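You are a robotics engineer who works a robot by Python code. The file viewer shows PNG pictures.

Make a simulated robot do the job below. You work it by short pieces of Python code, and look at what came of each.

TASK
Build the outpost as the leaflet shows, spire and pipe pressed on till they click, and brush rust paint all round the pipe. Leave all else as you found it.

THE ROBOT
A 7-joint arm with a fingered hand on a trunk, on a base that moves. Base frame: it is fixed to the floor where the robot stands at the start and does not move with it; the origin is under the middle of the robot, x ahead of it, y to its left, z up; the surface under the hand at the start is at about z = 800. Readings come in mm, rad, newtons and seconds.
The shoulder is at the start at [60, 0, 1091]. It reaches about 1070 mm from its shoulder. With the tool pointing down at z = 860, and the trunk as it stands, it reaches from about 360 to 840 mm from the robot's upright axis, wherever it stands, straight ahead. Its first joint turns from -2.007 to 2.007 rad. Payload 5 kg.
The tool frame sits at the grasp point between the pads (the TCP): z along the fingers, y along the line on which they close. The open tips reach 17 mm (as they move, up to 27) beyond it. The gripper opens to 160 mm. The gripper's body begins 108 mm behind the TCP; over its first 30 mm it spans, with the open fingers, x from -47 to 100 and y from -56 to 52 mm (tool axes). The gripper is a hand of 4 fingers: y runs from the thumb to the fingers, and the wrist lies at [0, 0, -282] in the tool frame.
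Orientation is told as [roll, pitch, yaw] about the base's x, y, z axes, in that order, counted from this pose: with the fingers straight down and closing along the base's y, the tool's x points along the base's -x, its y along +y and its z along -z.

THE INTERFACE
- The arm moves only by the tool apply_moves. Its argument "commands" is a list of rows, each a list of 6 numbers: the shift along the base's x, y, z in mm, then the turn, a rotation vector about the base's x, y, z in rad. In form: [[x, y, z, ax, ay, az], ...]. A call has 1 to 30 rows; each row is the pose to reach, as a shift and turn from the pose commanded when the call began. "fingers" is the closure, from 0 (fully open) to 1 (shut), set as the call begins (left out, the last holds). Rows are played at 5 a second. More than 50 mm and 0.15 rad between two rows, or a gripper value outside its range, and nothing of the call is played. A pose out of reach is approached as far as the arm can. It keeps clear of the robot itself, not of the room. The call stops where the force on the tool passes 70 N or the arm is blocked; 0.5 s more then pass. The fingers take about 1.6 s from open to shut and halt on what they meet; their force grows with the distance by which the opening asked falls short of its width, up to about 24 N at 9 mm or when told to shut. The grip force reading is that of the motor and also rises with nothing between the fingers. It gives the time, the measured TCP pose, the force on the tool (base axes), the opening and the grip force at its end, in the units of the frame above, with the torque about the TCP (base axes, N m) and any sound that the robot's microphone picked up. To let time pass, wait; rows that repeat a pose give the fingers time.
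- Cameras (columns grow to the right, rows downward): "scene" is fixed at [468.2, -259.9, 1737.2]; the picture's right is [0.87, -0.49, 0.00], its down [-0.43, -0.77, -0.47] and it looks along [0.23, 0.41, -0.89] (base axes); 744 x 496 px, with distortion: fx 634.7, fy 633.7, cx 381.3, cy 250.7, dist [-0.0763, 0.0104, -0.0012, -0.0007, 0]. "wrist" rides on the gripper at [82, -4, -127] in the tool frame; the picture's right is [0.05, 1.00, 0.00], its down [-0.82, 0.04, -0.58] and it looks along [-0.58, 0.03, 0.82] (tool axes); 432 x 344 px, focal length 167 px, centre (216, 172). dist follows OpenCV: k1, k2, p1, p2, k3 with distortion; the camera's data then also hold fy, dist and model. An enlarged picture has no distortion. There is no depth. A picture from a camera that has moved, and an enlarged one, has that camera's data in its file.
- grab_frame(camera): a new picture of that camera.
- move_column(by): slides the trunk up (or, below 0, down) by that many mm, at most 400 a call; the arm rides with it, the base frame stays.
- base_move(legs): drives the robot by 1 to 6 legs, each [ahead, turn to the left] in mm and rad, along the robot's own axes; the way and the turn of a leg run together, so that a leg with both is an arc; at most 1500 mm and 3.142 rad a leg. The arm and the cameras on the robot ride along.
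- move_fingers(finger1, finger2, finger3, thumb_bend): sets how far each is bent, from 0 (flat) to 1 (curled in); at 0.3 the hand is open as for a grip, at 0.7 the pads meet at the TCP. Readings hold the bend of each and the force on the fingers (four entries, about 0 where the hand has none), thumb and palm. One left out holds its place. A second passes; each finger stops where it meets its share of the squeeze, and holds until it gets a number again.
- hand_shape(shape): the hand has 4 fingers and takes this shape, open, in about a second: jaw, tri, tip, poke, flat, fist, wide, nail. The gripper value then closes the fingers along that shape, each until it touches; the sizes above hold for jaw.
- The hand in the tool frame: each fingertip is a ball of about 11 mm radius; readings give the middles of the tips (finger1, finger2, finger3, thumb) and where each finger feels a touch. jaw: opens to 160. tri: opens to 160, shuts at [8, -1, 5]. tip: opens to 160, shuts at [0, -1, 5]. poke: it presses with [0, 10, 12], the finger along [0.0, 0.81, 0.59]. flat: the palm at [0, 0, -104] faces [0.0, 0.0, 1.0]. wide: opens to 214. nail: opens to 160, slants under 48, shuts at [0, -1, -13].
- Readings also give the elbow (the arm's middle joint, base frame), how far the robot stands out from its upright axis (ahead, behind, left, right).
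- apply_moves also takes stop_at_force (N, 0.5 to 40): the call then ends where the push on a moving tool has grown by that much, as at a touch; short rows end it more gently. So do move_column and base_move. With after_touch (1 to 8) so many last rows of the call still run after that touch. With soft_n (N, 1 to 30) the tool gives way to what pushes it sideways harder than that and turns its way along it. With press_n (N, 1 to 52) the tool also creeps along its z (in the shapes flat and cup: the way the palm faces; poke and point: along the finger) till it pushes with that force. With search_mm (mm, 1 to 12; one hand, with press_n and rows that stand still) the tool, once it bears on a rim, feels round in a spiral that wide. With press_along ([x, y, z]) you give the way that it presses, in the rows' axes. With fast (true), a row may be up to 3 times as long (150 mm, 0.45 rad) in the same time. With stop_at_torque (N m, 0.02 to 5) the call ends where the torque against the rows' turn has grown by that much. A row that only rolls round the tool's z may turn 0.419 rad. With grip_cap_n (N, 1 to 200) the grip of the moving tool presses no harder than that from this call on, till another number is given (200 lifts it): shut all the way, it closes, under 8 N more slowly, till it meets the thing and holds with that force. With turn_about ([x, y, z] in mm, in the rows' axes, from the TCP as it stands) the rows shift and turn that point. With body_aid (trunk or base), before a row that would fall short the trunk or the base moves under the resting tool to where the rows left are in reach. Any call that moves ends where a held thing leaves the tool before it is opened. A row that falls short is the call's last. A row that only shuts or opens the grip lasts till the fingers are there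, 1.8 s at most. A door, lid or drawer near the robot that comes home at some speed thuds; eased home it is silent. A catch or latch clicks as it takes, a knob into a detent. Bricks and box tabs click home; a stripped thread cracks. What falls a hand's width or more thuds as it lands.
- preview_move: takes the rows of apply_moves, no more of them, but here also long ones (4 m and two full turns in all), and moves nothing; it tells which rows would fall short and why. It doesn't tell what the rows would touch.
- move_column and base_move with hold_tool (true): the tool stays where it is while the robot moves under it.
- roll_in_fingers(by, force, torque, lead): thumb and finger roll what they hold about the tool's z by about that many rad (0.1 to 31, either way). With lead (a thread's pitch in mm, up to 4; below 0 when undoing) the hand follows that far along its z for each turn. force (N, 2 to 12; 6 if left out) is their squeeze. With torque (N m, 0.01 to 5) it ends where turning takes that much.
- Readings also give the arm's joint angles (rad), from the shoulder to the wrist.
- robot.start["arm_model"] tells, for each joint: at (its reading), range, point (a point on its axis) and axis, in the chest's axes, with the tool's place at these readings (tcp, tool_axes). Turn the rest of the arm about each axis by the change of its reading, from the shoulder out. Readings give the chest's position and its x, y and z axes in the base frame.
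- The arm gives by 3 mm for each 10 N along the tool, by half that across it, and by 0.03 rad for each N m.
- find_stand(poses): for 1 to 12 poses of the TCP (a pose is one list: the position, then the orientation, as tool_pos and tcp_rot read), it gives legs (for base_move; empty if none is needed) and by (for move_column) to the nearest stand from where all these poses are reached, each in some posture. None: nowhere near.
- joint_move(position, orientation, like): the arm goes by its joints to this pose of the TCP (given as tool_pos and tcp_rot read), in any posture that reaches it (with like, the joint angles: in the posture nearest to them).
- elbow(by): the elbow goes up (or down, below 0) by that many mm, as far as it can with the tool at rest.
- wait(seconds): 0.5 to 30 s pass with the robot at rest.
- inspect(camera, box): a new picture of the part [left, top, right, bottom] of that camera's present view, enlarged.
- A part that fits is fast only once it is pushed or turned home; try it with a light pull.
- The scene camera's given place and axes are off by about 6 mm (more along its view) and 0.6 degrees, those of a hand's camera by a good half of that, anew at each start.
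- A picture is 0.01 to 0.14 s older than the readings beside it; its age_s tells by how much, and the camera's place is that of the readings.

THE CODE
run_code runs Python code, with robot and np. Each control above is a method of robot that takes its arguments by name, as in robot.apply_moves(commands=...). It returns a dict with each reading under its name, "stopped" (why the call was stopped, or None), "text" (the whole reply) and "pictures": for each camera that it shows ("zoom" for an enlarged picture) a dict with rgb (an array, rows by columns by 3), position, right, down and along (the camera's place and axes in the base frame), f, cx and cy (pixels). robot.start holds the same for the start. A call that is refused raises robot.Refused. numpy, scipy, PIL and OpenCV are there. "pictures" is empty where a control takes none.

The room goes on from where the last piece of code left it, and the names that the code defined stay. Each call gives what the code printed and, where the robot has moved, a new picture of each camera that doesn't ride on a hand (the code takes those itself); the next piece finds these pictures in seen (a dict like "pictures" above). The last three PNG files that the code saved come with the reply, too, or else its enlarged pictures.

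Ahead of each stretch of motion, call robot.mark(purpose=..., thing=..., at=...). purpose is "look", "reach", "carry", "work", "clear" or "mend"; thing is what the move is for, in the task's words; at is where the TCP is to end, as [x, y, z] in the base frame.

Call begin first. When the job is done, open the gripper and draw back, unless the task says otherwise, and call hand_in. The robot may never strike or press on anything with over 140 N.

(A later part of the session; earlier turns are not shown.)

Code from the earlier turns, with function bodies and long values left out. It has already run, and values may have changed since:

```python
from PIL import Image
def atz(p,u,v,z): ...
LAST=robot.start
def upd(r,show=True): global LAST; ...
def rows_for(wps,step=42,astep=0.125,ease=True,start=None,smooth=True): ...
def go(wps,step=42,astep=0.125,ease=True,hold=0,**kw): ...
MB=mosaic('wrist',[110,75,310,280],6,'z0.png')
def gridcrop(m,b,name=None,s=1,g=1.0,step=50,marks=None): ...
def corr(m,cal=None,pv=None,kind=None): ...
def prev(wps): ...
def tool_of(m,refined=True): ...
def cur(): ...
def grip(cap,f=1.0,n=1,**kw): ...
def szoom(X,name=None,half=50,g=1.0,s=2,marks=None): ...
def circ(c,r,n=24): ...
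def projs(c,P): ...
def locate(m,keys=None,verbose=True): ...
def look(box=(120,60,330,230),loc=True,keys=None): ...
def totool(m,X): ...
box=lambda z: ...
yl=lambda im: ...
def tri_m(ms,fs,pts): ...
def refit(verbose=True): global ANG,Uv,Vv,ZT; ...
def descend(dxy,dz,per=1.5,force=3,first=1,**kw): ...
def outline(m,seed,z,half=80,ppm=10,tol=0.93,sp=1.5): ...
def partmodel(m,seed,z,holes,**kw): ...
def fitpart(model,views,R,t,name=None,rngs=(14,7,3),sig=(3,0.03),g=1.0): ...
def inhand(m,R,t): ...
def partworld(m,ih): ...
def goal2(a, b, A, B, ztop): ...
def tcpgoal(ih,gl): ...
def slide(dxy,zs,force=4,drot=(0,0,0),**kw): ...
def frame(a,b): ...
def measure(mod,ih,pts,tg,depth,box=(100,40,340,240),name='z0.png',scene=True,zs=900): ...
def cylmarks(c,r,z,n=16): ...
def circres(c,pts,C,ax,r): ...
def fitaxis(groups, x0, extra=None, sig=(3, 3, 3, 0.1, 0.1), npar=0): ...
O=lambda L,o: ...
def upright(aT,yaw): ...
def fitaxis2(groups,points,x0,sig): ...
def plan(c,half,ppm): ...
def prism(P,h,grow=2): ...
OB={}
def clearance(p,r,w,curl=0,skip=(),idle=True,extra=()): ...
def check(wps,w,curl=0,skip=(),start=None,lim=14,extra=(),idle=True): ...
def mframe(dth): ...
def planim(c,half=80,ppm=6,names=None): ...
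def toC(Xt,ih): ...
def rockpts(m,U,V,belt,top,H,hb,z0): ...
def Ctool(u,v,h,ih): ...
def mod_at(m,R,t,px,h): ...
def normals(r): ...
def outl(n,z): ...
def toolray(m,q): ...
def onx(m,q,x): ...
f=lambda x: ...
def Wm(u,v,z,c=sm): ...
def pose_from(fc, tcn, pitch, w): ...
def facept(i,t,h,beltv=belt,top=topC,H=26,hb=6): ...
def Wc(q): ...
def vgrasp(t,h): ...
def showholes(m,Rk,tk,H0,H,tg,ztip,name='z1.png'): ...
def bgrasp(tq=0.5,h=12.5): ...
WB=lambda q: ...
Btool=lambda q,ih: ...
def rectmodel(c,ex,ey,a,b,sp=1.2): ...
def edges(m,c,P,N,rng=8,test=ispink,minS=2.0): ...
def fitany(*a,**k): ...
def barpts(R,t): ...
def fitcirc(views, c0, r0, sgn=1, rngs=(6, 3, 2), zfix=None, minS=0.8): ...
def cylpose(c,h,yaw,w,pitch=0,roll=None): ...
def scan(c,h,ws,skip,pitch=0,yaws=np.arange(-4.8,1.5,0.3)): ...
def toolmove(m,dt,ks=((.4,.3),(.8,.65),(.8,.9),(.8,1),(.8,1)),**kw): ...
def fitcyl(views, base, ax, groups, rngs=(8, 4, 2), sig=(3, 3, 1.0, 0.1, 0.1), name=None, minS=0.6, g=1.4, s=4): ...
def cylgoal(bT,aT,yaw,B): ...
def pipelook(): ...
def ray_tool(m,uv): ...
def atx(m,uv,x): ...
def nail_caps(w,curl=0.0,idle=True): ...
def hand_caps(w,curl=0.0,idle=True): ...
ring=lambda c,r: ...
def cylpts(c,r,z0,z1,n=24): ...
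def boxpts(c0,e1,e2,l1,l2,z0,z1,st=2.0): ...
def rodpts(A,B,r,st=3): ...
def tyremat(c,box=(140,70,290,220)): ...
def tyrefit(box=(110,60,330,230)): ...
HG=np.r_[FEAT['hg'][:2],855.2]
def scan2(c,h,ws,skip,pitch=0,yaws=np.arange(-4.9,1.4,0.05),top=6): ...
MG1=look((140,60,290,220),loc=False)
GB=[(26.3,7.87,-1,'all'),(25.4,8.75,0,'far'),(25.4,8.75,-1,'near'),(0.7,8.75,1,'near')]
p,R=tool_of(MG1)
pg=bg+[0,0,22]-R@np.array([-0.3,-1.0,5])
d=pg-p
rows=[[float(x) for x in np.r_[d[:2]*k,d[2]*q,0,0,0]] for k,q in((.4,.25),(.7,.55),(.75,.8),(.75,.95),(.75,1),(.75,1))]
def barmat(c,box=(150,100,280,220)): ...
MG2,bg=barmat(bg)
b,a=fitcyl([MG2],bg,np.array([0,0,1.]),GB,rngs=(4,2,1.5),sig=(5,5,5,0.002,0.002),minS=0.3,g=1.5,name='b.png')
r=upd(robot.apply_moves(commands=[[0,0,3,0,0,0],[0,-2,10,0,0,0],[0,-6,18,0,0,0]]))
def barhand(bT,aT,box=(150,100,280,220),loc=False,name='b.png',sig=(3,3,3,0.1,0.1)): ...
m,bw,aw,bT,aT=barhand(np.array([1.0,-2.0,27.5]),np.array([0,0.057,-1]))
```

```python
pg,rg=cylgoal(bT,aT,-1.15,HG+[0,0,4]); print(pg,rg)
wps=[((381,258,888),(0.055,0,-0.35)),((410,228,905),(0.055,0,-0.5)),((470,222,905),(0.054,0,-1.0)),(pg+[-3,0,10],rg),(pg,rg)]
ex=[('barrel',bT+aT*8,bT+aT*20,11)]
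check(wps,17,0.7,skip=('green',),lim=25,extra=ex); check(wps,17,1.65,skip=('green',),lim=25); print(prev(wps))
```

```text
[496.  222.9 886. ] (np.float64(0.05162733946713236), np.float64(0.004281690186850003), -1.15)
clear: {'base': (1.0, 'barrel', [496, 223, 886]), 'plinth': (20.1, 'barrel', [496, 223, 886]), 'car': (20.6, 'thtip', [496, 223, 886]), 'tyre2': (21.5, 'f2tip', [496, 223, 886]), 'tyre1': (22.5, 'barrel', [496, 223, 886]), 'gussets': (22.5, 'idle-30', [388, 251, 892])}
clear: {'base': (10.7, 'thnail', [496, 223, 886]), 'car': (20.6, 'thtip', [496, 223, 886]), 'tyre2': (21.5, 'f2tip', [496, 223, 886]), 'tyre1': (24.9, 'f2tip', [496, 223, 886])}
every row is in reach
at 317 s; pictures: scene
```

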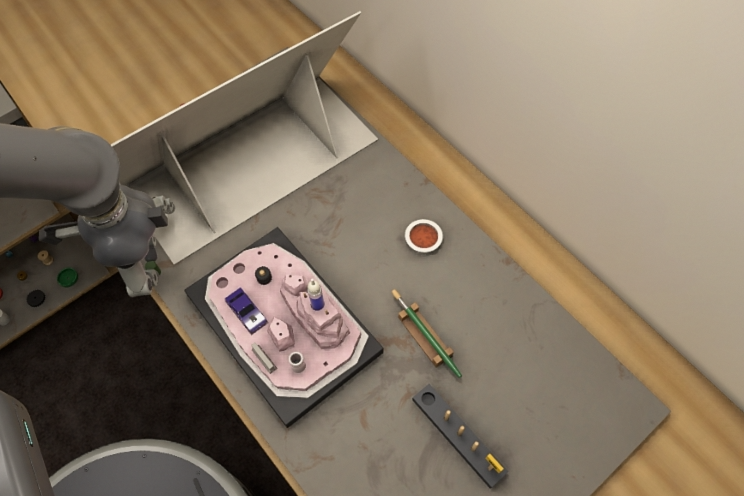

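```python
wps[-1]=(pg+[0,0,2],rg); wps[-2]=(pg+[-3,0,11],rg)
r=go(wps,step=28,astep=0.11,hold=1)
def barat(H):
    m,bw,aw,b_,a_=barhand(bT,aT,(110,60,330,230),True,sig=(2,2,0.7,0.05,0.05))
    print('err',np.round(H[:2]-bw[:2],2).tolist(),'height',round(bw[2]-855.2,1)); gridcrop(m,[0,0,9999,9999],'a.png',0.9,1.2,100); return m,bw,aw
m,bw,aw=barat(HG)
```

```text
t 319.8 pos [496.0, 222.2, 885.6] rot [0.05, 0.003, -1.152] F [-0.7, -0.3, 0.0] w 16.8 ff [0.1, 4.3, 0.0, 0.0, 4.3, 0.1] stop None
    ['touch: [-, [0.1, 9.1, 5.2], -, [-0.4, -8.5, 4.1]]', "joints allow a turn about the tool's z of: [4.887, -3.491]"]
locate n 81 med 0.2 pv [ 0.4 -0.5  1. ] [ 0.2 -1.2  4. ]
cyl base [493.81, 222.44, 860.3] tilt [-1.2  5.3] n [19, 21, 8, 12] med 0.04
in tool [0.87, -1.1, 26.6] [0.009, 0.052, -0.999]
err [2.03, 1.51] height 5.1
at 320 s; pictures: scene, b.png, a.png
```

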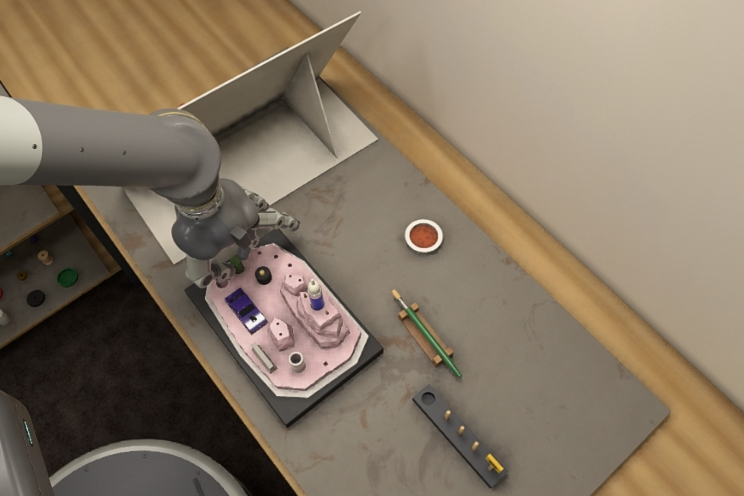

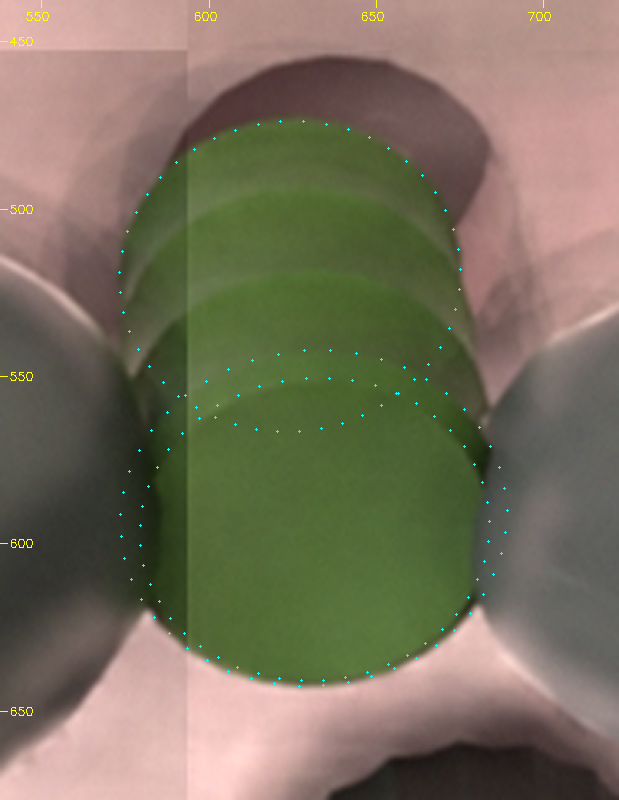

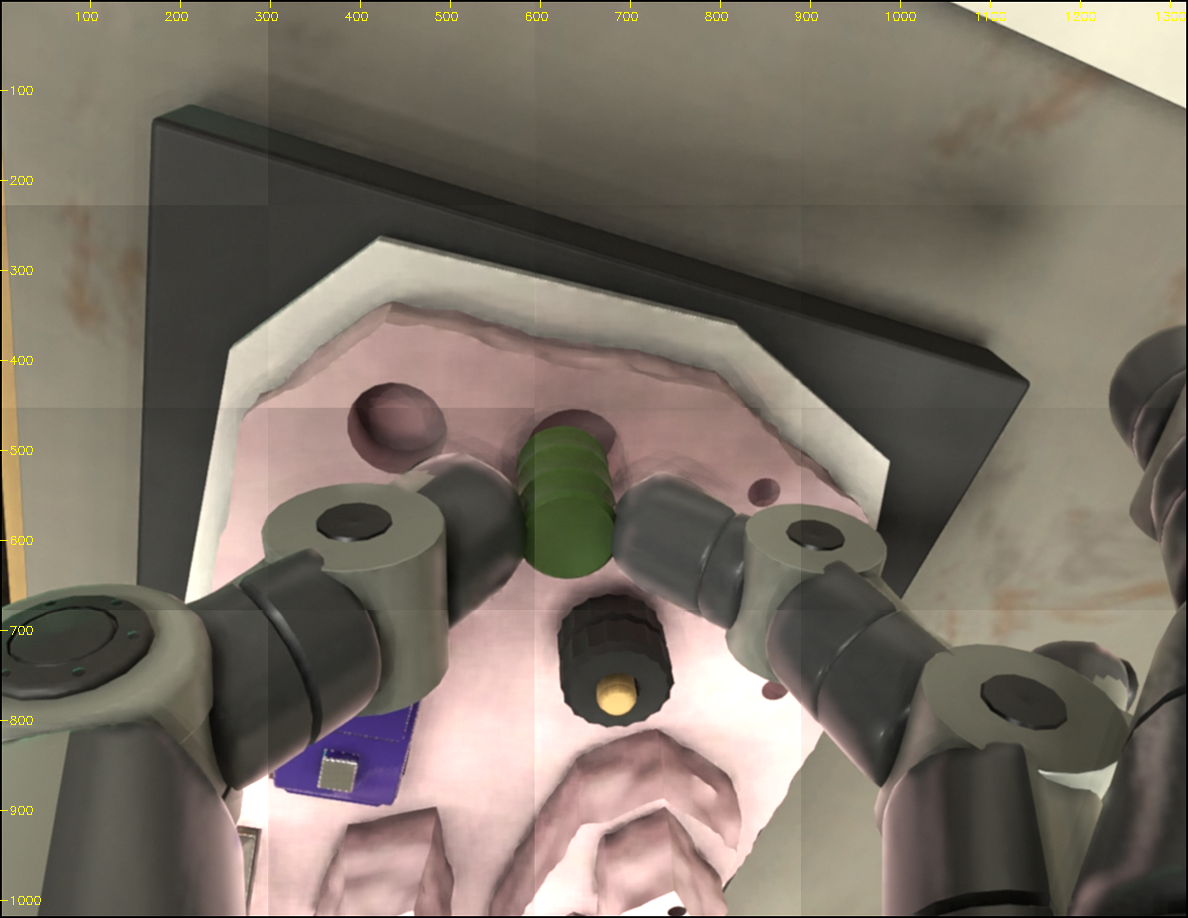

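```python
e=(HG[:2]-bw[:2])*0.55
r=upd(robot.apply_moves(commands=[[float(e[0]*k),float(e[1]*k),-z,0,0,0] for k,z in((.6,1.2),(1,2.4),(1,3),(1,3))],stop_at_force=3))
m,bw,aw=barat(HG)
```

```text
t 320.8 pos [495.3, 224.1, 882.6] rot [0.05, 0.003, -1.15] F [-0.6, -0.3, 1.3] w 16.9 ff [0.0, 4.3, 0.0, 0.1, 4.7, 0.1] stop None
    ['touch: [-, [0.1, 9.5, 4.7], -, [-0.2, -8.3, 3.3]]', "joints allow a turn about the tool's z of: [4.887, -3.491]"]
locate n 85 med 0.22 pv [-0.  -1.8  0.7] [0.4 0.3 3.9]
cyl base [495.72, 222.65, 857.29] tilt [-3.9 23.6] n [18, 21, 8, 17] med 0.04
in tool [0.15, -1.19, 26.79] [0.028, 0.058, -0.998]
err [0.12, 1.3] height 2.1
at 321 s; pictures: scene, b.png, a.png
```

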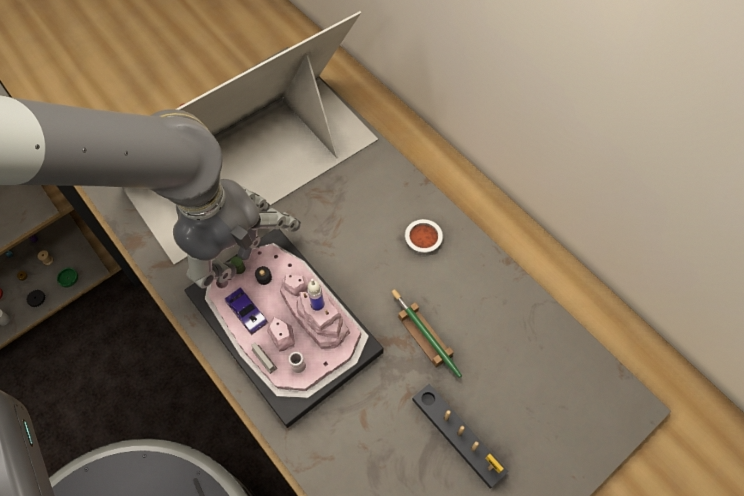

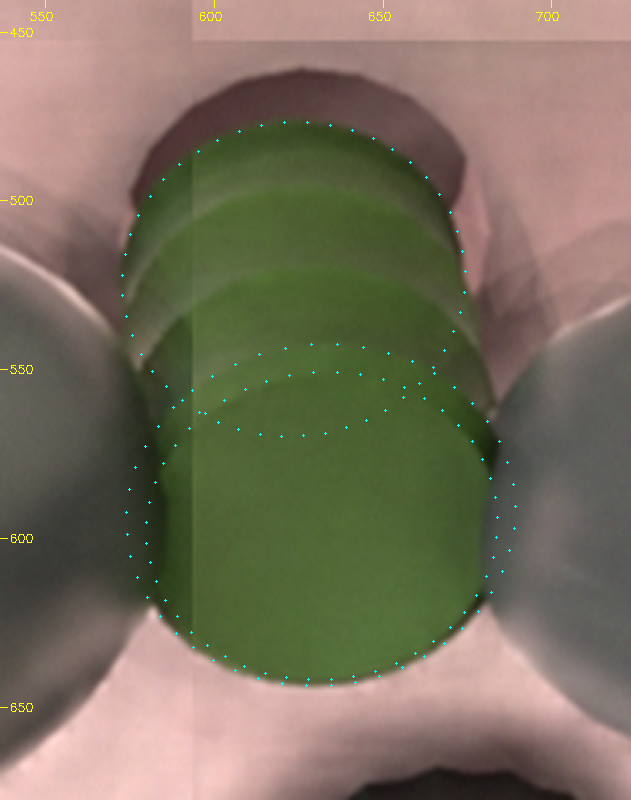

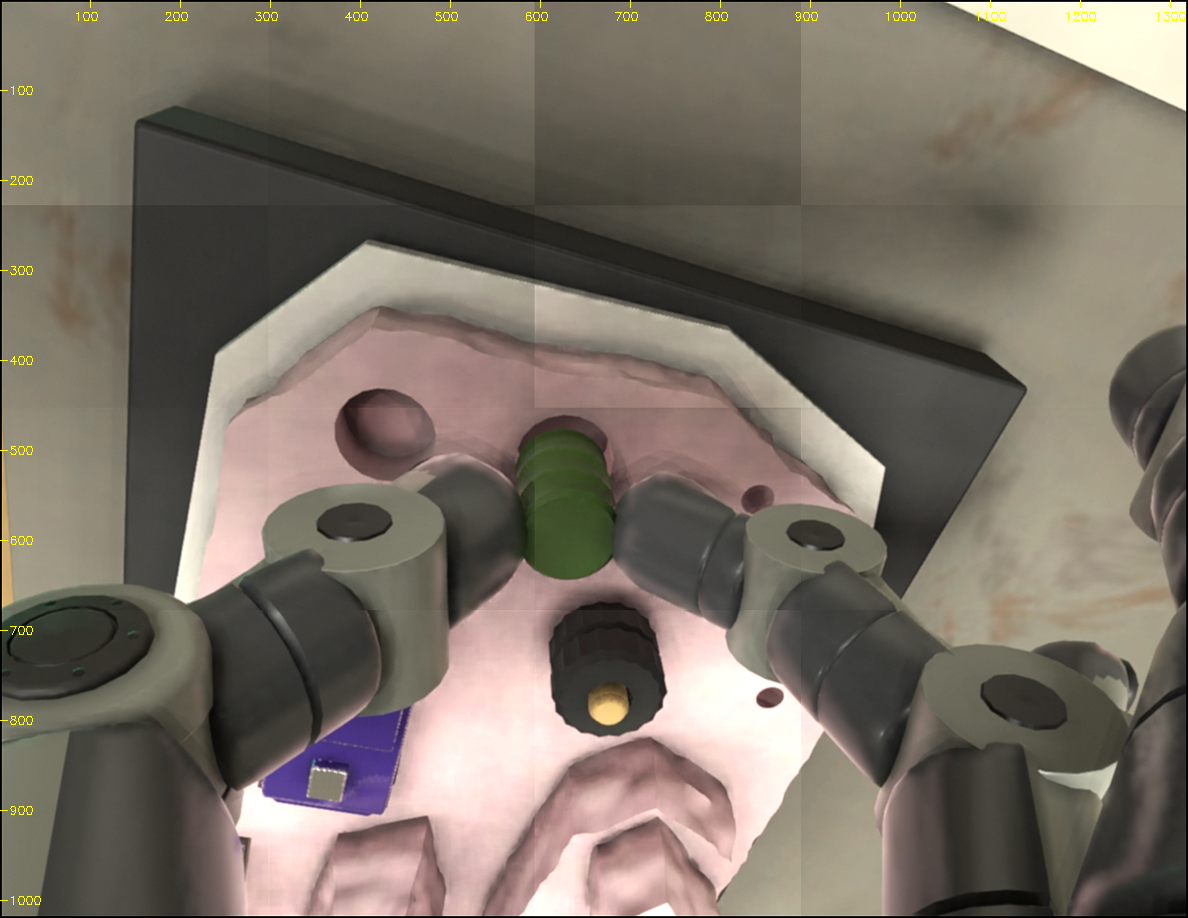

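```python
S=szoom(HG+[0,0,10],None,half=45); locate(S); p,R=tool_of(m)
b2,a2=fitcyl([m,S],bw,aw,GB,rngs=(8,4,2),sig=(3,3,3,0.1,0.1),name='b.png',minS=0.3,g=1.5)
print('in tool',np.round(totool(m,b2),2).tolist(),np.round(a2@R,3).tolist(),'err',np.round(HG-b2,2).tolist())
```

```text
locate n 95 med 0.24 pv [ 0.1  0.1 -0.3] [-0.4 -2.1  3.6]
cyl base [496.07, 221.42, 855.53] tilt [ 3.4 37. ] n [22, 21, 9, 12, 30, 16, 4, 18] med 0.08
in tool [-1.12, -1.46, 28.53] [0.037, 0.07, -0.997] err [-0.23, 2.53, -0.33]
at 321 s; pictures: b.png
```

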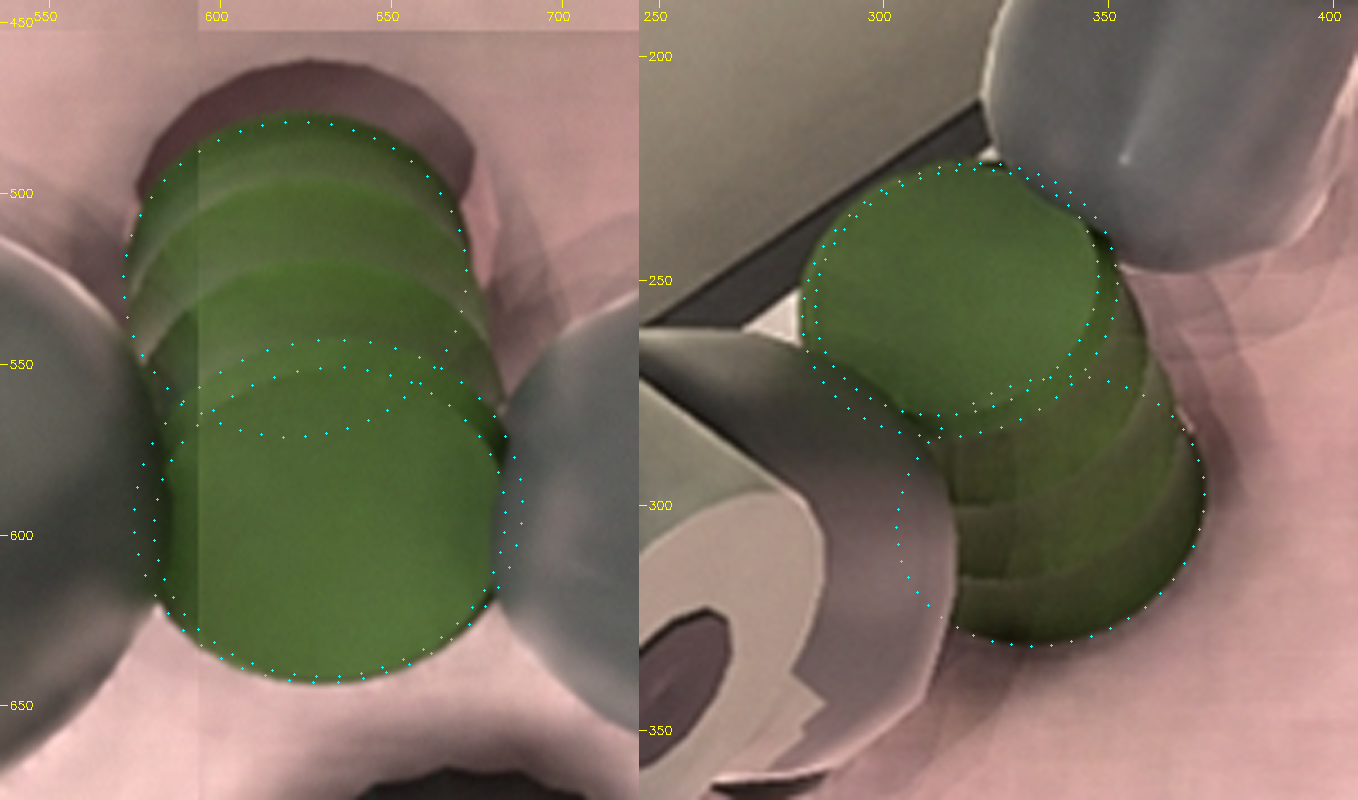

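```python
GB=[(26.6,7.97,-1,'all'),(25.7,8.86,0,'far'),(25.7,8.86,-1,'near'),(0.7,8.86,1,'near')]
bT=totool(m,b2); aT=a2@R
def barat2(H,box=(110,60,330,230),sig=(2,2,1.0,0.05,0.05)):
    m=look(box); S=szoom(H+[0,0,10],None,half=45); locate(S); p,R=tool_of(m)
    b2,a2=fitcyl([m,S],p+R@bT,R@aT,GB,rngs=(8,4,2),sig=sig,name='b.png',minS=0.3,g=1.5)
    print('in tool',np.round(totool(m,b2),2).tolist(),np.round(a2@R,3).tolist(),'err',np.round(H-b2,2).tolist()); return m,b2,a2
r=upd(robot.apply_moves(commands=[[0,0.3,1.5,0,0,0],[0,1.5,1.5,0,0,0],[0,1.9,1.5,0,0,0],[0,1.9,1.5,0,0,0]]))
m,bw,aw=barat2(HG)
```

```text
t 321.7 pos [495.4, 225.5, 883.5] rot [0.05, 0.003, -1.15] F [-0.5, 0.3, 0.1] w 16.9 ff [0.0, 4.5, 0.1, 0.0, 4.5, 0.1] stop None
    ['touch: [-, [0.1, 9.9, 5.1], -, [0.7, -8.1, 3.7]]', "joints allow a turn about the tool's z of: [4.887, -3.491]"]
locate n 74 med 0.21 pv [ 0.6 -0.3 -0.1] [-0.3 -0.2  3.7]
locate n 99 med 0.25 pv [ 0.1  0.1 -0.2] [-0.4 -2.   3.4]
cyl base [495.9, 223.75, 856.49] tilt [-1.7  6.3] n [19, 21, 12, 14, 28, 14, 4, 16] med 0.05
in tool [-0.4, -1.09, 28.89] [0.012, 0.053, -0.999] err [-0.06, 0.2, -1.29]
at 322 s; pictures: scene, b.png
```

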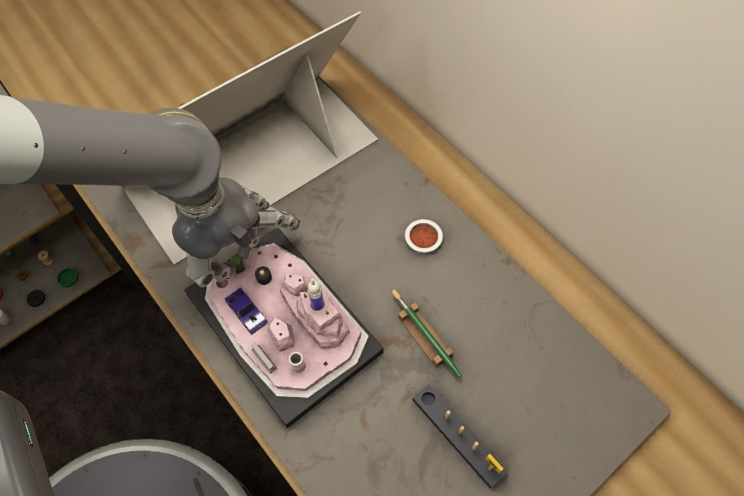

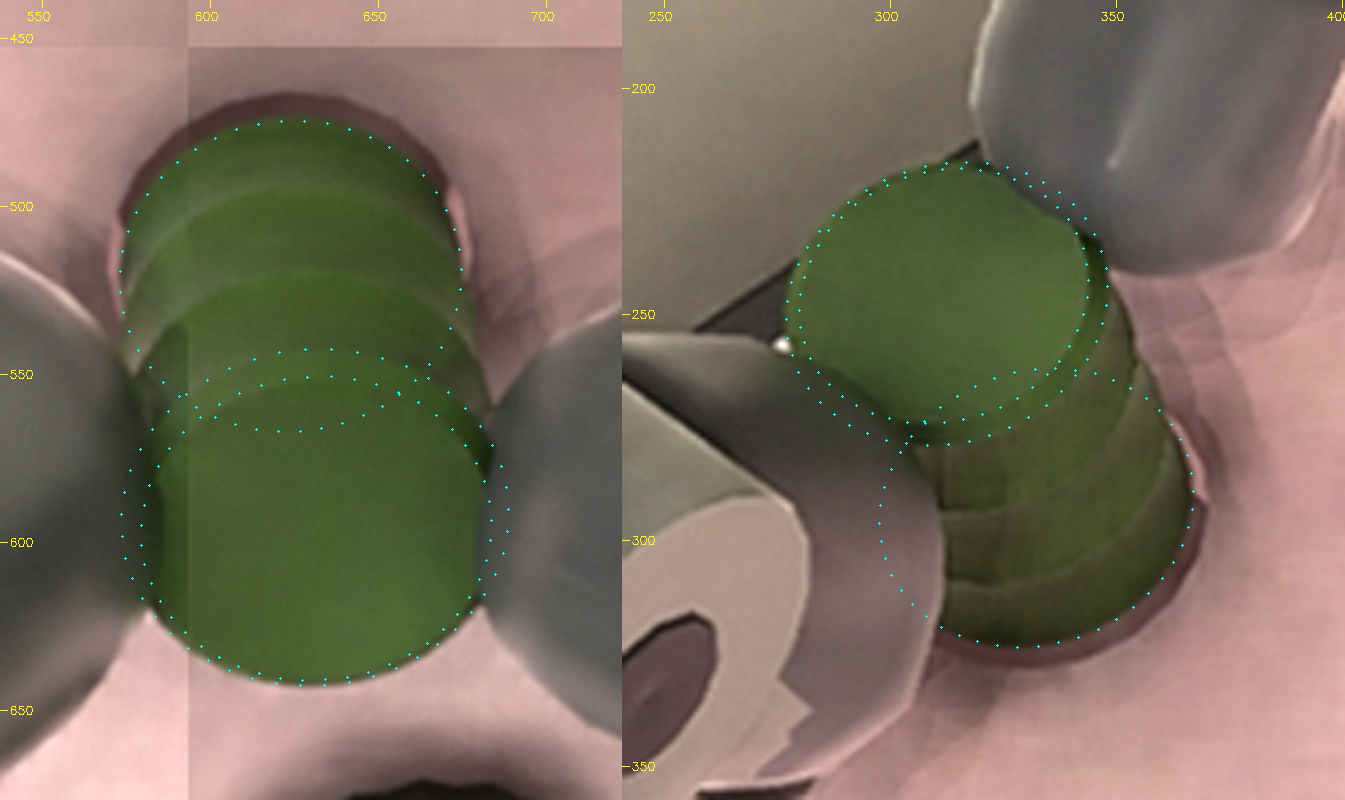

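```python
bT=totool(m,bw); aT=aw@tool_of(m)[1]
r=slide((0,0),[1.5,3,4.5,6,7.5,9],force=2.5)
m,bw,aw=barat2(HG,sig=(1,1,0.5,0.03,0.03))
```

```text
t 322.8 pos [496.5, 226.1, 884.0] rot [0.05, 0.003, -1.15] F [-1.0, -1.1, 1.1] w 16.8 ff [0.0, 4.5, 0.0, 0.0, 5.2, 0.1] stop stopped in row 3: the force on the tool changed by as much as was asked; the commanded pose now lies on the row's line, as far along as the tool got
    ['touch: [-, [-0.2, 8.6, 4.9], -, [-0.1, -8.2, 4.8]]', "joints allow a turn about the tool's z of: [4.887, -3.491]", "stopped in row 3: the force on the tool changed by as much as was asked; the commanded pose now lies on the row's line, as far along as the tool got"]
locate n 72 med 0.22 pv [ 0.4 -0.7  0.3] [ 0.2 -0.2  4.1]
locate n 101 med 0.25 pv [ 0.1  0.  -0.2] [-0.4 -2.1  3.6]
cyl base [496.76, 224.03, 854.97] tilt [ 6.5 21.2] n [20, 21, 10, 18, 29, 14, 3, 18] med 0.07
in tool [-0.58, -1.48, 28.63] [0.02, 0.066, -0.998] err [-0.92, -0.09, 0.23]
at 323 s; pictures: scene, b.png
```

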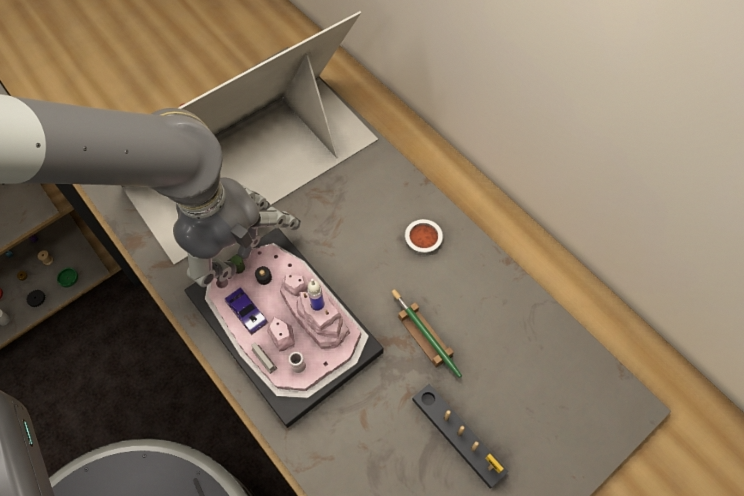

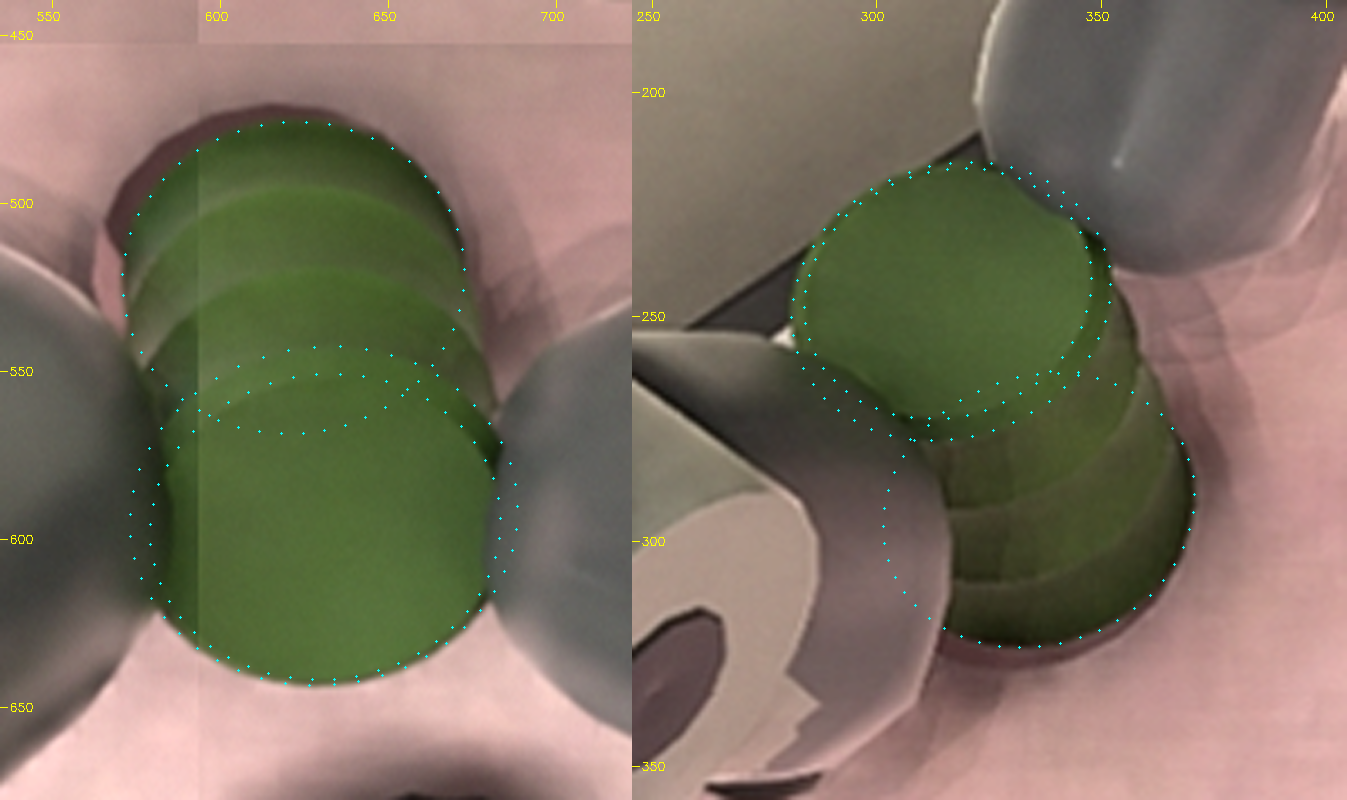

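```python
r=slide((-1.2,-0.4),[0,0.7,2,3.5,5,6.5,7.8],force=3)
m,bw,aw=barat2(HG,sig=(1,1,0.5,0.03,0.03))
```

```text
t 324.4 pos [495.1, 224.3, 874.3] rot [0.05, 0.003, -1.15] F [0.4, -0.7, -0.6] w 16.8 ff [0.1, 4.7, 0.0, 0.0, 4.7, 0.0] stop None
    ['touch: [-, [0.5, 9.0, 5.1], -, [0.2, -8.1, 4.0]]', "joints allow a turn about the tool's z of: [4.887, -3.491]"]
locate n 47 med 0.21 pv [ 0.2 -1.6 -0.2] [ 0.5 -0.5  4.4]
locate n 98 med 0.25 pv [ 0.1  0.  -0.2] [-0.4 -1.9  3.3]
cyl base [496.04, 223.82, 847.0] tilt [-24.7  15.6] n [23, 21, 9, 17, 30, 19, 4, 17] med 0.08
in tool [-0.86, -0.61, 28.9] [0.029, 0.034, -0.999] err [-0.2, 0.12, 8.2]
at 324 s; pictures: scene, b.png
```

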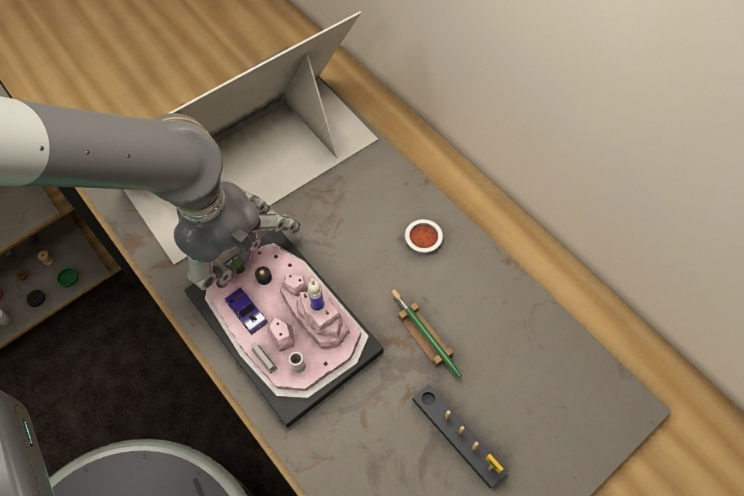

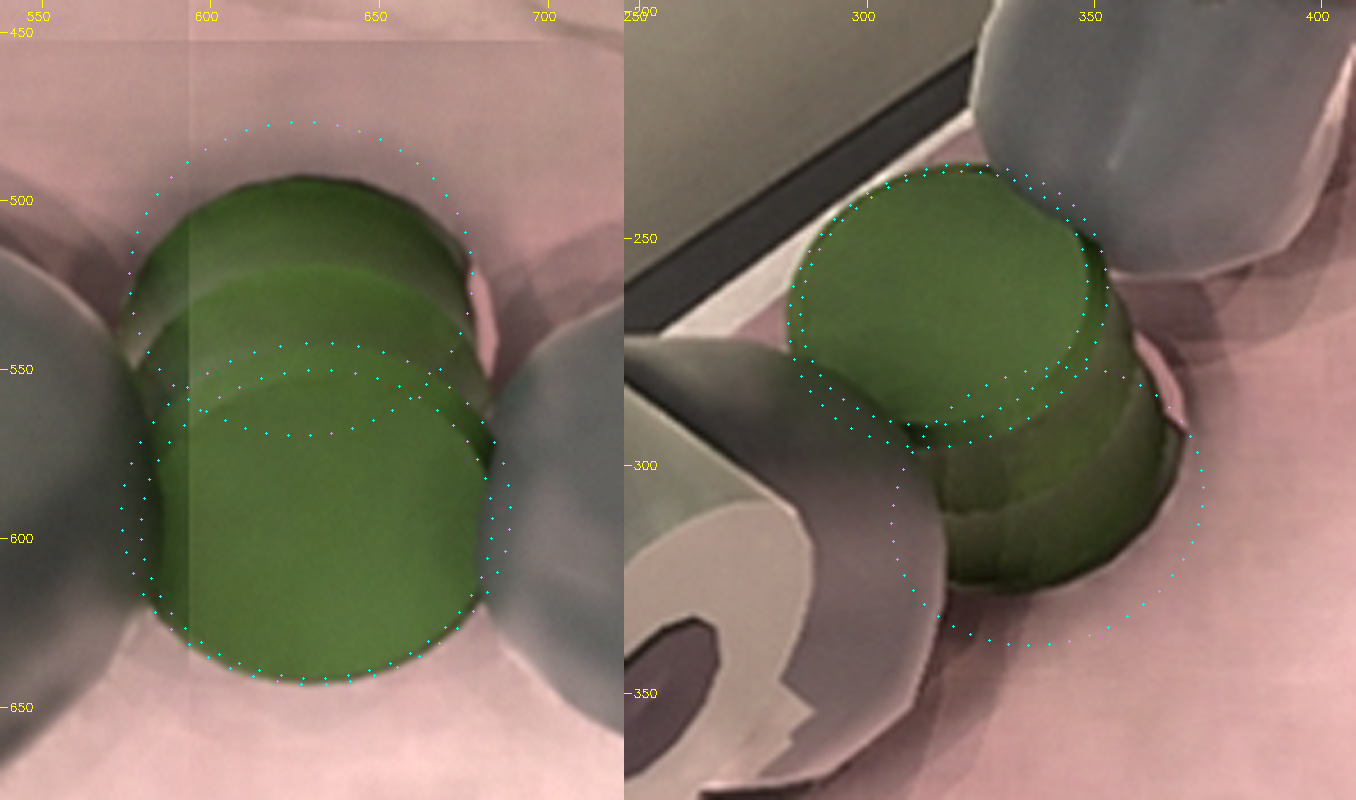

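```python
robot.mark(purpose='clear',thing='green barrel',at=[495,224,1024])
r=upd(robot.apply_moves(commands=[[0,0,0,0,0,0]],fingers=0.81))
m=look((110,60,330,230)); S=szoom(HG+[0,0,10],None,half=45); locate(S)
x=fitcirc([m,S],np.r_[HG[:2],871.8],8.0,sgn=-1,rngs=(5,3,2),minS=0.3)
gridcrop(m,[450,400,850,750],'a.png',2,1.2,100,marks=projs(corr(m),circ(x[:3],x[3],16)[0]))
print(MB['rgb'].shape,MB['position'],MB['along'])
Image.fromarray(MB['rgb']).save('b.png')
```

```text
t 325.9 pos [495.2, 224.4, 874.6] rot [0.051, 0.004, -1.15] F [0.3, -0.2, -0.4] w 31.7 ff [0.0, 0.0, 0.0, 0.1, 0.0, 0.0] stop None
    ['mean force: [0.11, 0.04, 0.06]', "joints allow a turn about the tool's z of: [4.887, -3.491]"]
locate n 65 med 0.26 pv [ 0.2 -1.6 -0.3] [ 0.9 -1.   4.3]
locate n 94 med 0.25 pv [ 0.1  0.  -0.1] [-0.4 -1.9  3.3]
circle [496.05, 224.35, 870.85, 7.65] n [36, 39] med 0.06
(1230, 1200, 3) [ 428.4  622.8 1269.2] [ 0.4 -0.4 -0.8]
at 326 s; pictures: scene, a.png, b.png
```

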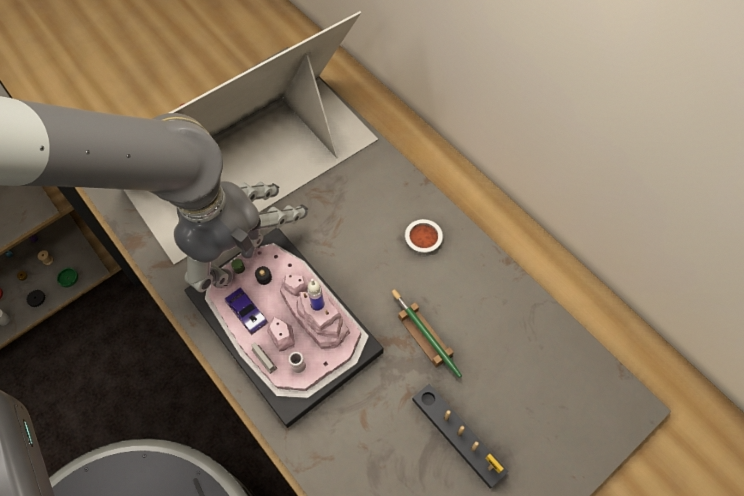

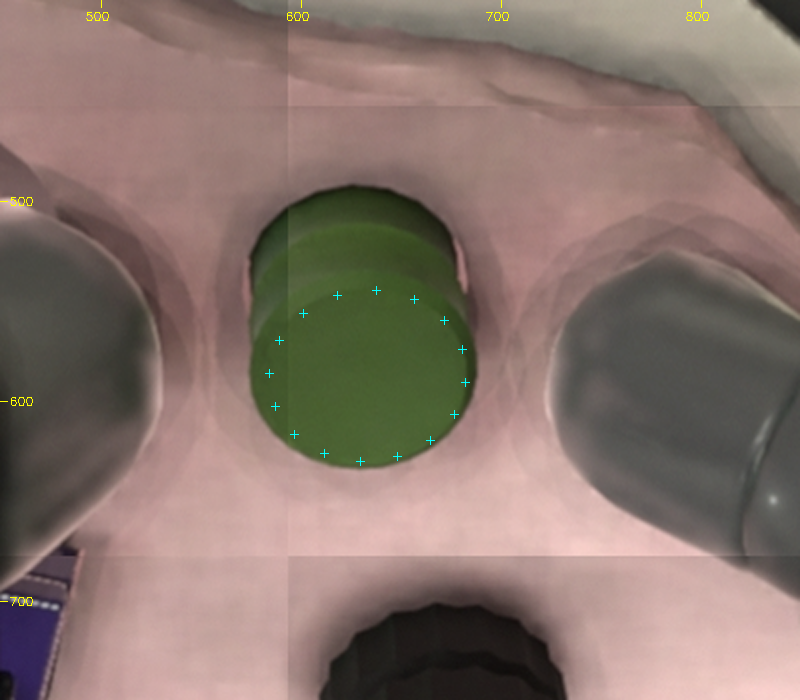

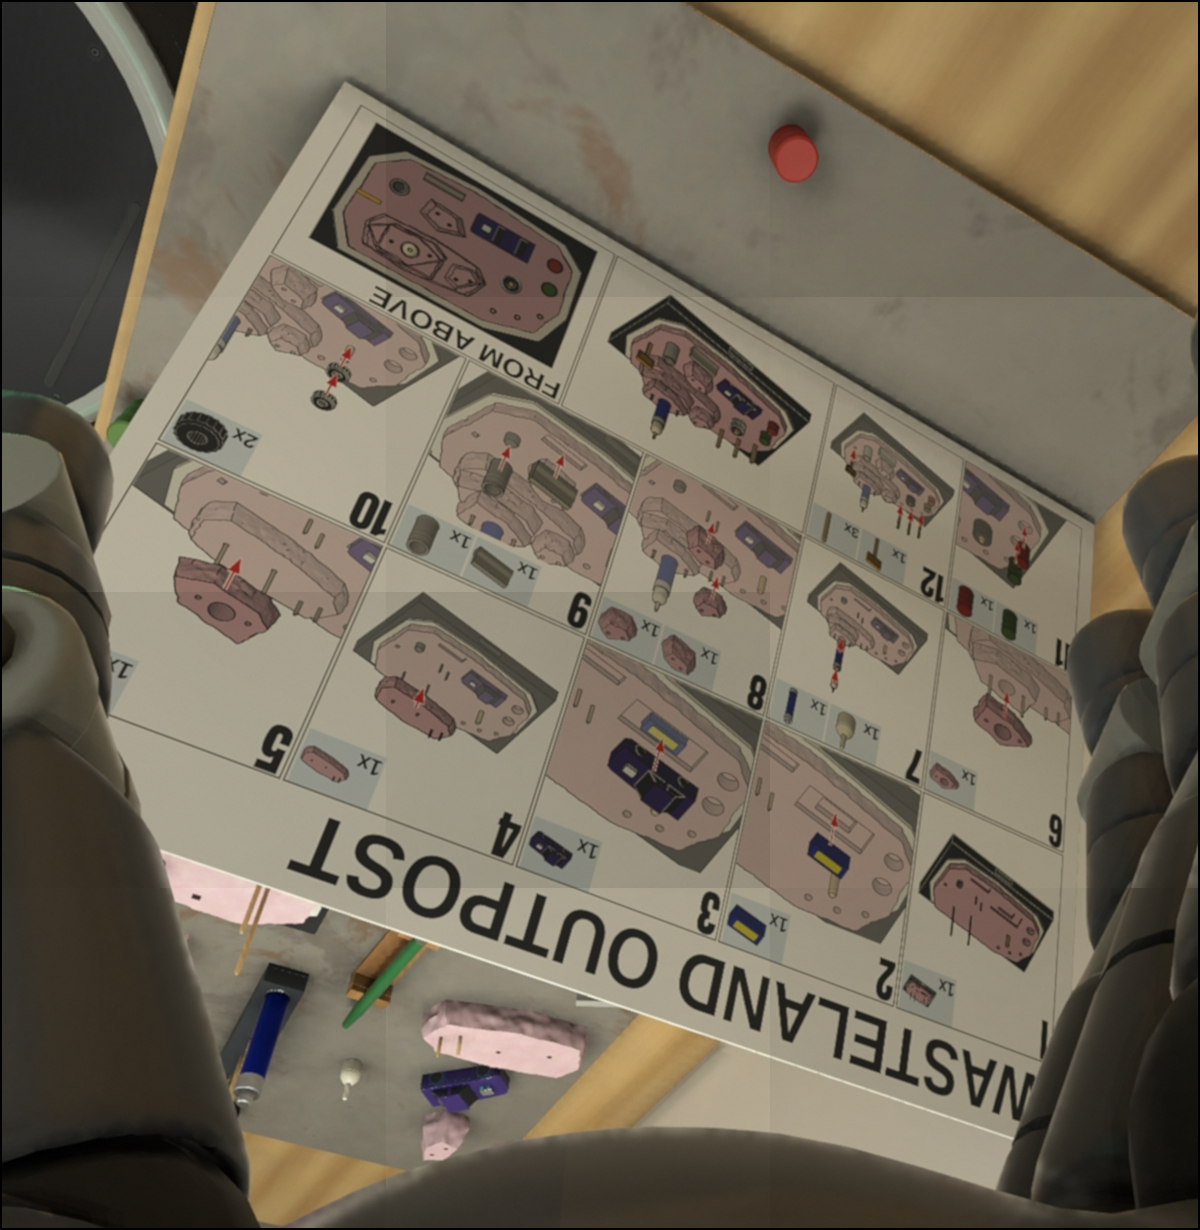

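```python
OB['green']=cylpts(HG,9,855,871.5)
cB=corr(MB); print(atz(cB,795,160,839.9),atz(cB,791,147,813.3))
RB=atz(cB,795,160,839.9); RB[2]=813.3
am=robot.start['arm_model']; print(am if len(str(am))<2500 else str(am)[:2500])
print(LAST['elbow'],LAST['chest position'],LAST['joint angles'])
P=OB['panel']; print(P.min(0),P.max(0))
def segd(P,a,b):
    t=np.clip((P-a)@(b-a)/((b-a)@(b-a)),0,1); return np.linalg.norm(P-a-t[:,None]*(b-a),axis=1).min()
for dz in (0,100,150,200):
    S_=np.array([61,0,1090+dz]); W=RB+[0,0,27+282]; d=W-S_; L=np.linalg.norm(d); u=d/L; l1=l2=400
    a=(l1*l1-l2*l2+L*L)/(2*L); h=np.sqrt(max(0,l1*l1-a*a)); up=np.array([0,0,1.])-u*u[2]; up/=np.linalg.norm(up); sd=np.cross(up,u)
    print(dz,round(L),[(s,round(min(segd(P,E,W),segd(P,S_,E)))) for s in(-90,-45,0,45,90) for E in [S_+u*a+h*(up*np.cos(np.radians(s))+sd*np.sin(np.radians(s)))]])
```

```text
[539.2 589.5 839.9] [540.8 590.4 813.3]
{'at': [0.93881, 0.29723, 0.22777, 1.86087, -0.39724, 1.16396, -2.56598], 'range': [[-1.95477, 1.95477], [-0.31416, 2.70526], [-2.56563, 2.56563], [0.03491, 2.56563], [-2.86234, 2.86234], [-2.86234, 2.86234], [-3.00197, 3.00197]], 'point': [[60.0, 0.1, -99.9], [60.0, 0.1, 0.1], [80.0, -27.4, 111.0], [155.9, -115.8, 358.7], [252.8, -197.7, 322.9], [427.2, -338.0, 176.8], [427.2, -338.0, 106.8]], 'axis': [[0.0, -0.0001, -1.0], [0.8068, 0.5908, 0.0], [0.173, -0.2363, 0.9562], [0.6585, 0.7497, 0.0661], [0.6524, -0.5248, -0.5468], [0.7264, 0.4712, -0.5002], [0.0, -0.0002, -1.0]], 'slides': [False, False, False, False, False, False, False], 'tcp': [427.2, -338.1, -105.0], 'tool_axes': [[-1.0, 0.0001, 0.0], [0.0001, 1.0, -0.0002], [0.0, -0.0002, -1.0]]}
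[208.0, 131.9, 1430.1] [1.3, -0.3, 1091.2] [-0.801, 0.435, -0.375, 2.03, 0.052, 0.777, -0.356]
[372. 374. 813.] [ 819.  551. 1050.]
0 760 [(-90, 63), (-45, 112), (0, 141), (45, 141), (90, 120)]
100 762 [(-90, 91), (-45, 136), (0, 163), (45, 164), (90, 136)]
150 768 [(-90, 104), (-45, 144), (0, 169), (45, 171), (90, 143)]
200 777 [(-90, 118), (-45, 151), (0, 171), (45, 173), (90, 149)]
at 326 s; pictures: none, as the robot has not moved
```

```python
RB=np.array([540,590,813.3]); OB['red']=cylpts(RB,9,813.3,840)
pg,rg=cylpose(RB,23,-1.43,16); p,r_=cur()
wps=[(p+[0,0,30],r_),((490,250,1000),(0.055,0,-1.35)),((487,295,1085),rg),((492,370,1112),rg),((505,450,1105),rg),((525,540,1020),rg),(pg+[0,0,70],rg),(pg+[0,0,32],rg)]
check(wps+[(pg,rg)],34,0,skip=(),lim=45); print(prev(wps+[(pg,rg)])); print(len(rows_for(wps,42)))
```

```text
clear: {'red': (6.9, 'thtip', [541, 590, 841]), 'green': (7.7, 'f2tip', [495, 226, 884]), 'base': (8.7, 'thnail', [495, 226, 884]), 'car': (20.2, 'thtip', [495, 226, 884]), 'tyre2': (26.1, 'f2tip', [495, 226, 884]), 'plinth': (27.7, 'thnail', [495, 226, 884]), 'tyre1': (28.9, 'f2tip', [495, 226, 884]), 'tpost': (33.3, 'f2tip', [495, 226, 884]), 'panel': (39.3, 'thnail', [497, 401, 1109])}
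every row is in reach
17
at 326 s; pictures: scene
```

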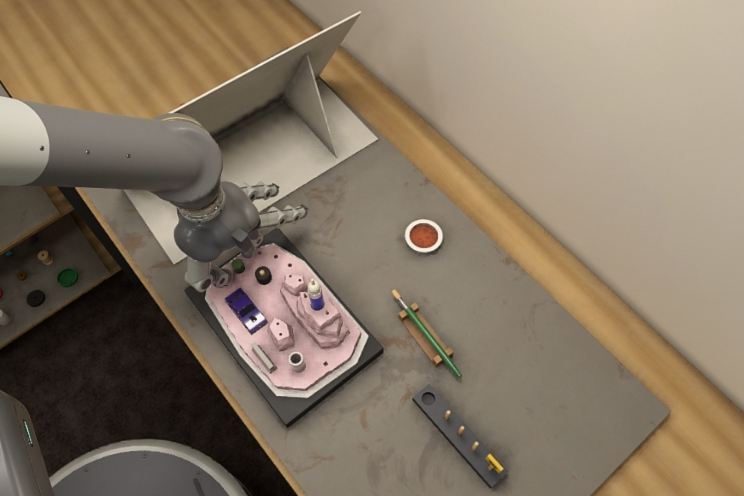

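```python
robot.mark(purpose='reach',thing='red barrel',at=[541,590,841])
r=go(wps,step=40,hold=1,fingers=0.78); print(r['elbow'],r['fingertips'])
MR1=look((130,40,300,220),loc=False)
br,ar=fitcyl([MR1],RB,np.array([0,0,1.]),GB,rngs=(25,12,6,3,2),sig=(8,8,3,0.002,0.002),name='b.png',minS=0.3,g=1.5)
print(np.round(totool(MR1,br),2)); gridcrop(MR1,[0,0,9999,9999],'a.png',1.0,1.2,100)
```

```text
t 329.9 pos [542.3, 589.5, 872.5] rot [0.06, -0.005, -1.428] F [0.0, 0.2, -1.3] w 37.1 ff [0.0, 0.0, 0.0, 0.1, 0.1, 0.0] stop None
    ["joints allow a turn about the tool's z of: [3.142, -3.491]"]
[261.3, 303.5, 1235.7] [[29.9, 124.3, -14.8], [0.3, 27.9, 6.1], [-29.8, 124.0, -14.9], [0.1, -29.7, 4.3]]
cyl base [539.17, 590.87, 812.44] tilt [-1.2  0.7] n [48, 21, 17, 17] med 0.04
[ 2.8 -4.9 59.2]
at 330 s; pictures: scene, b.png, a.png
```

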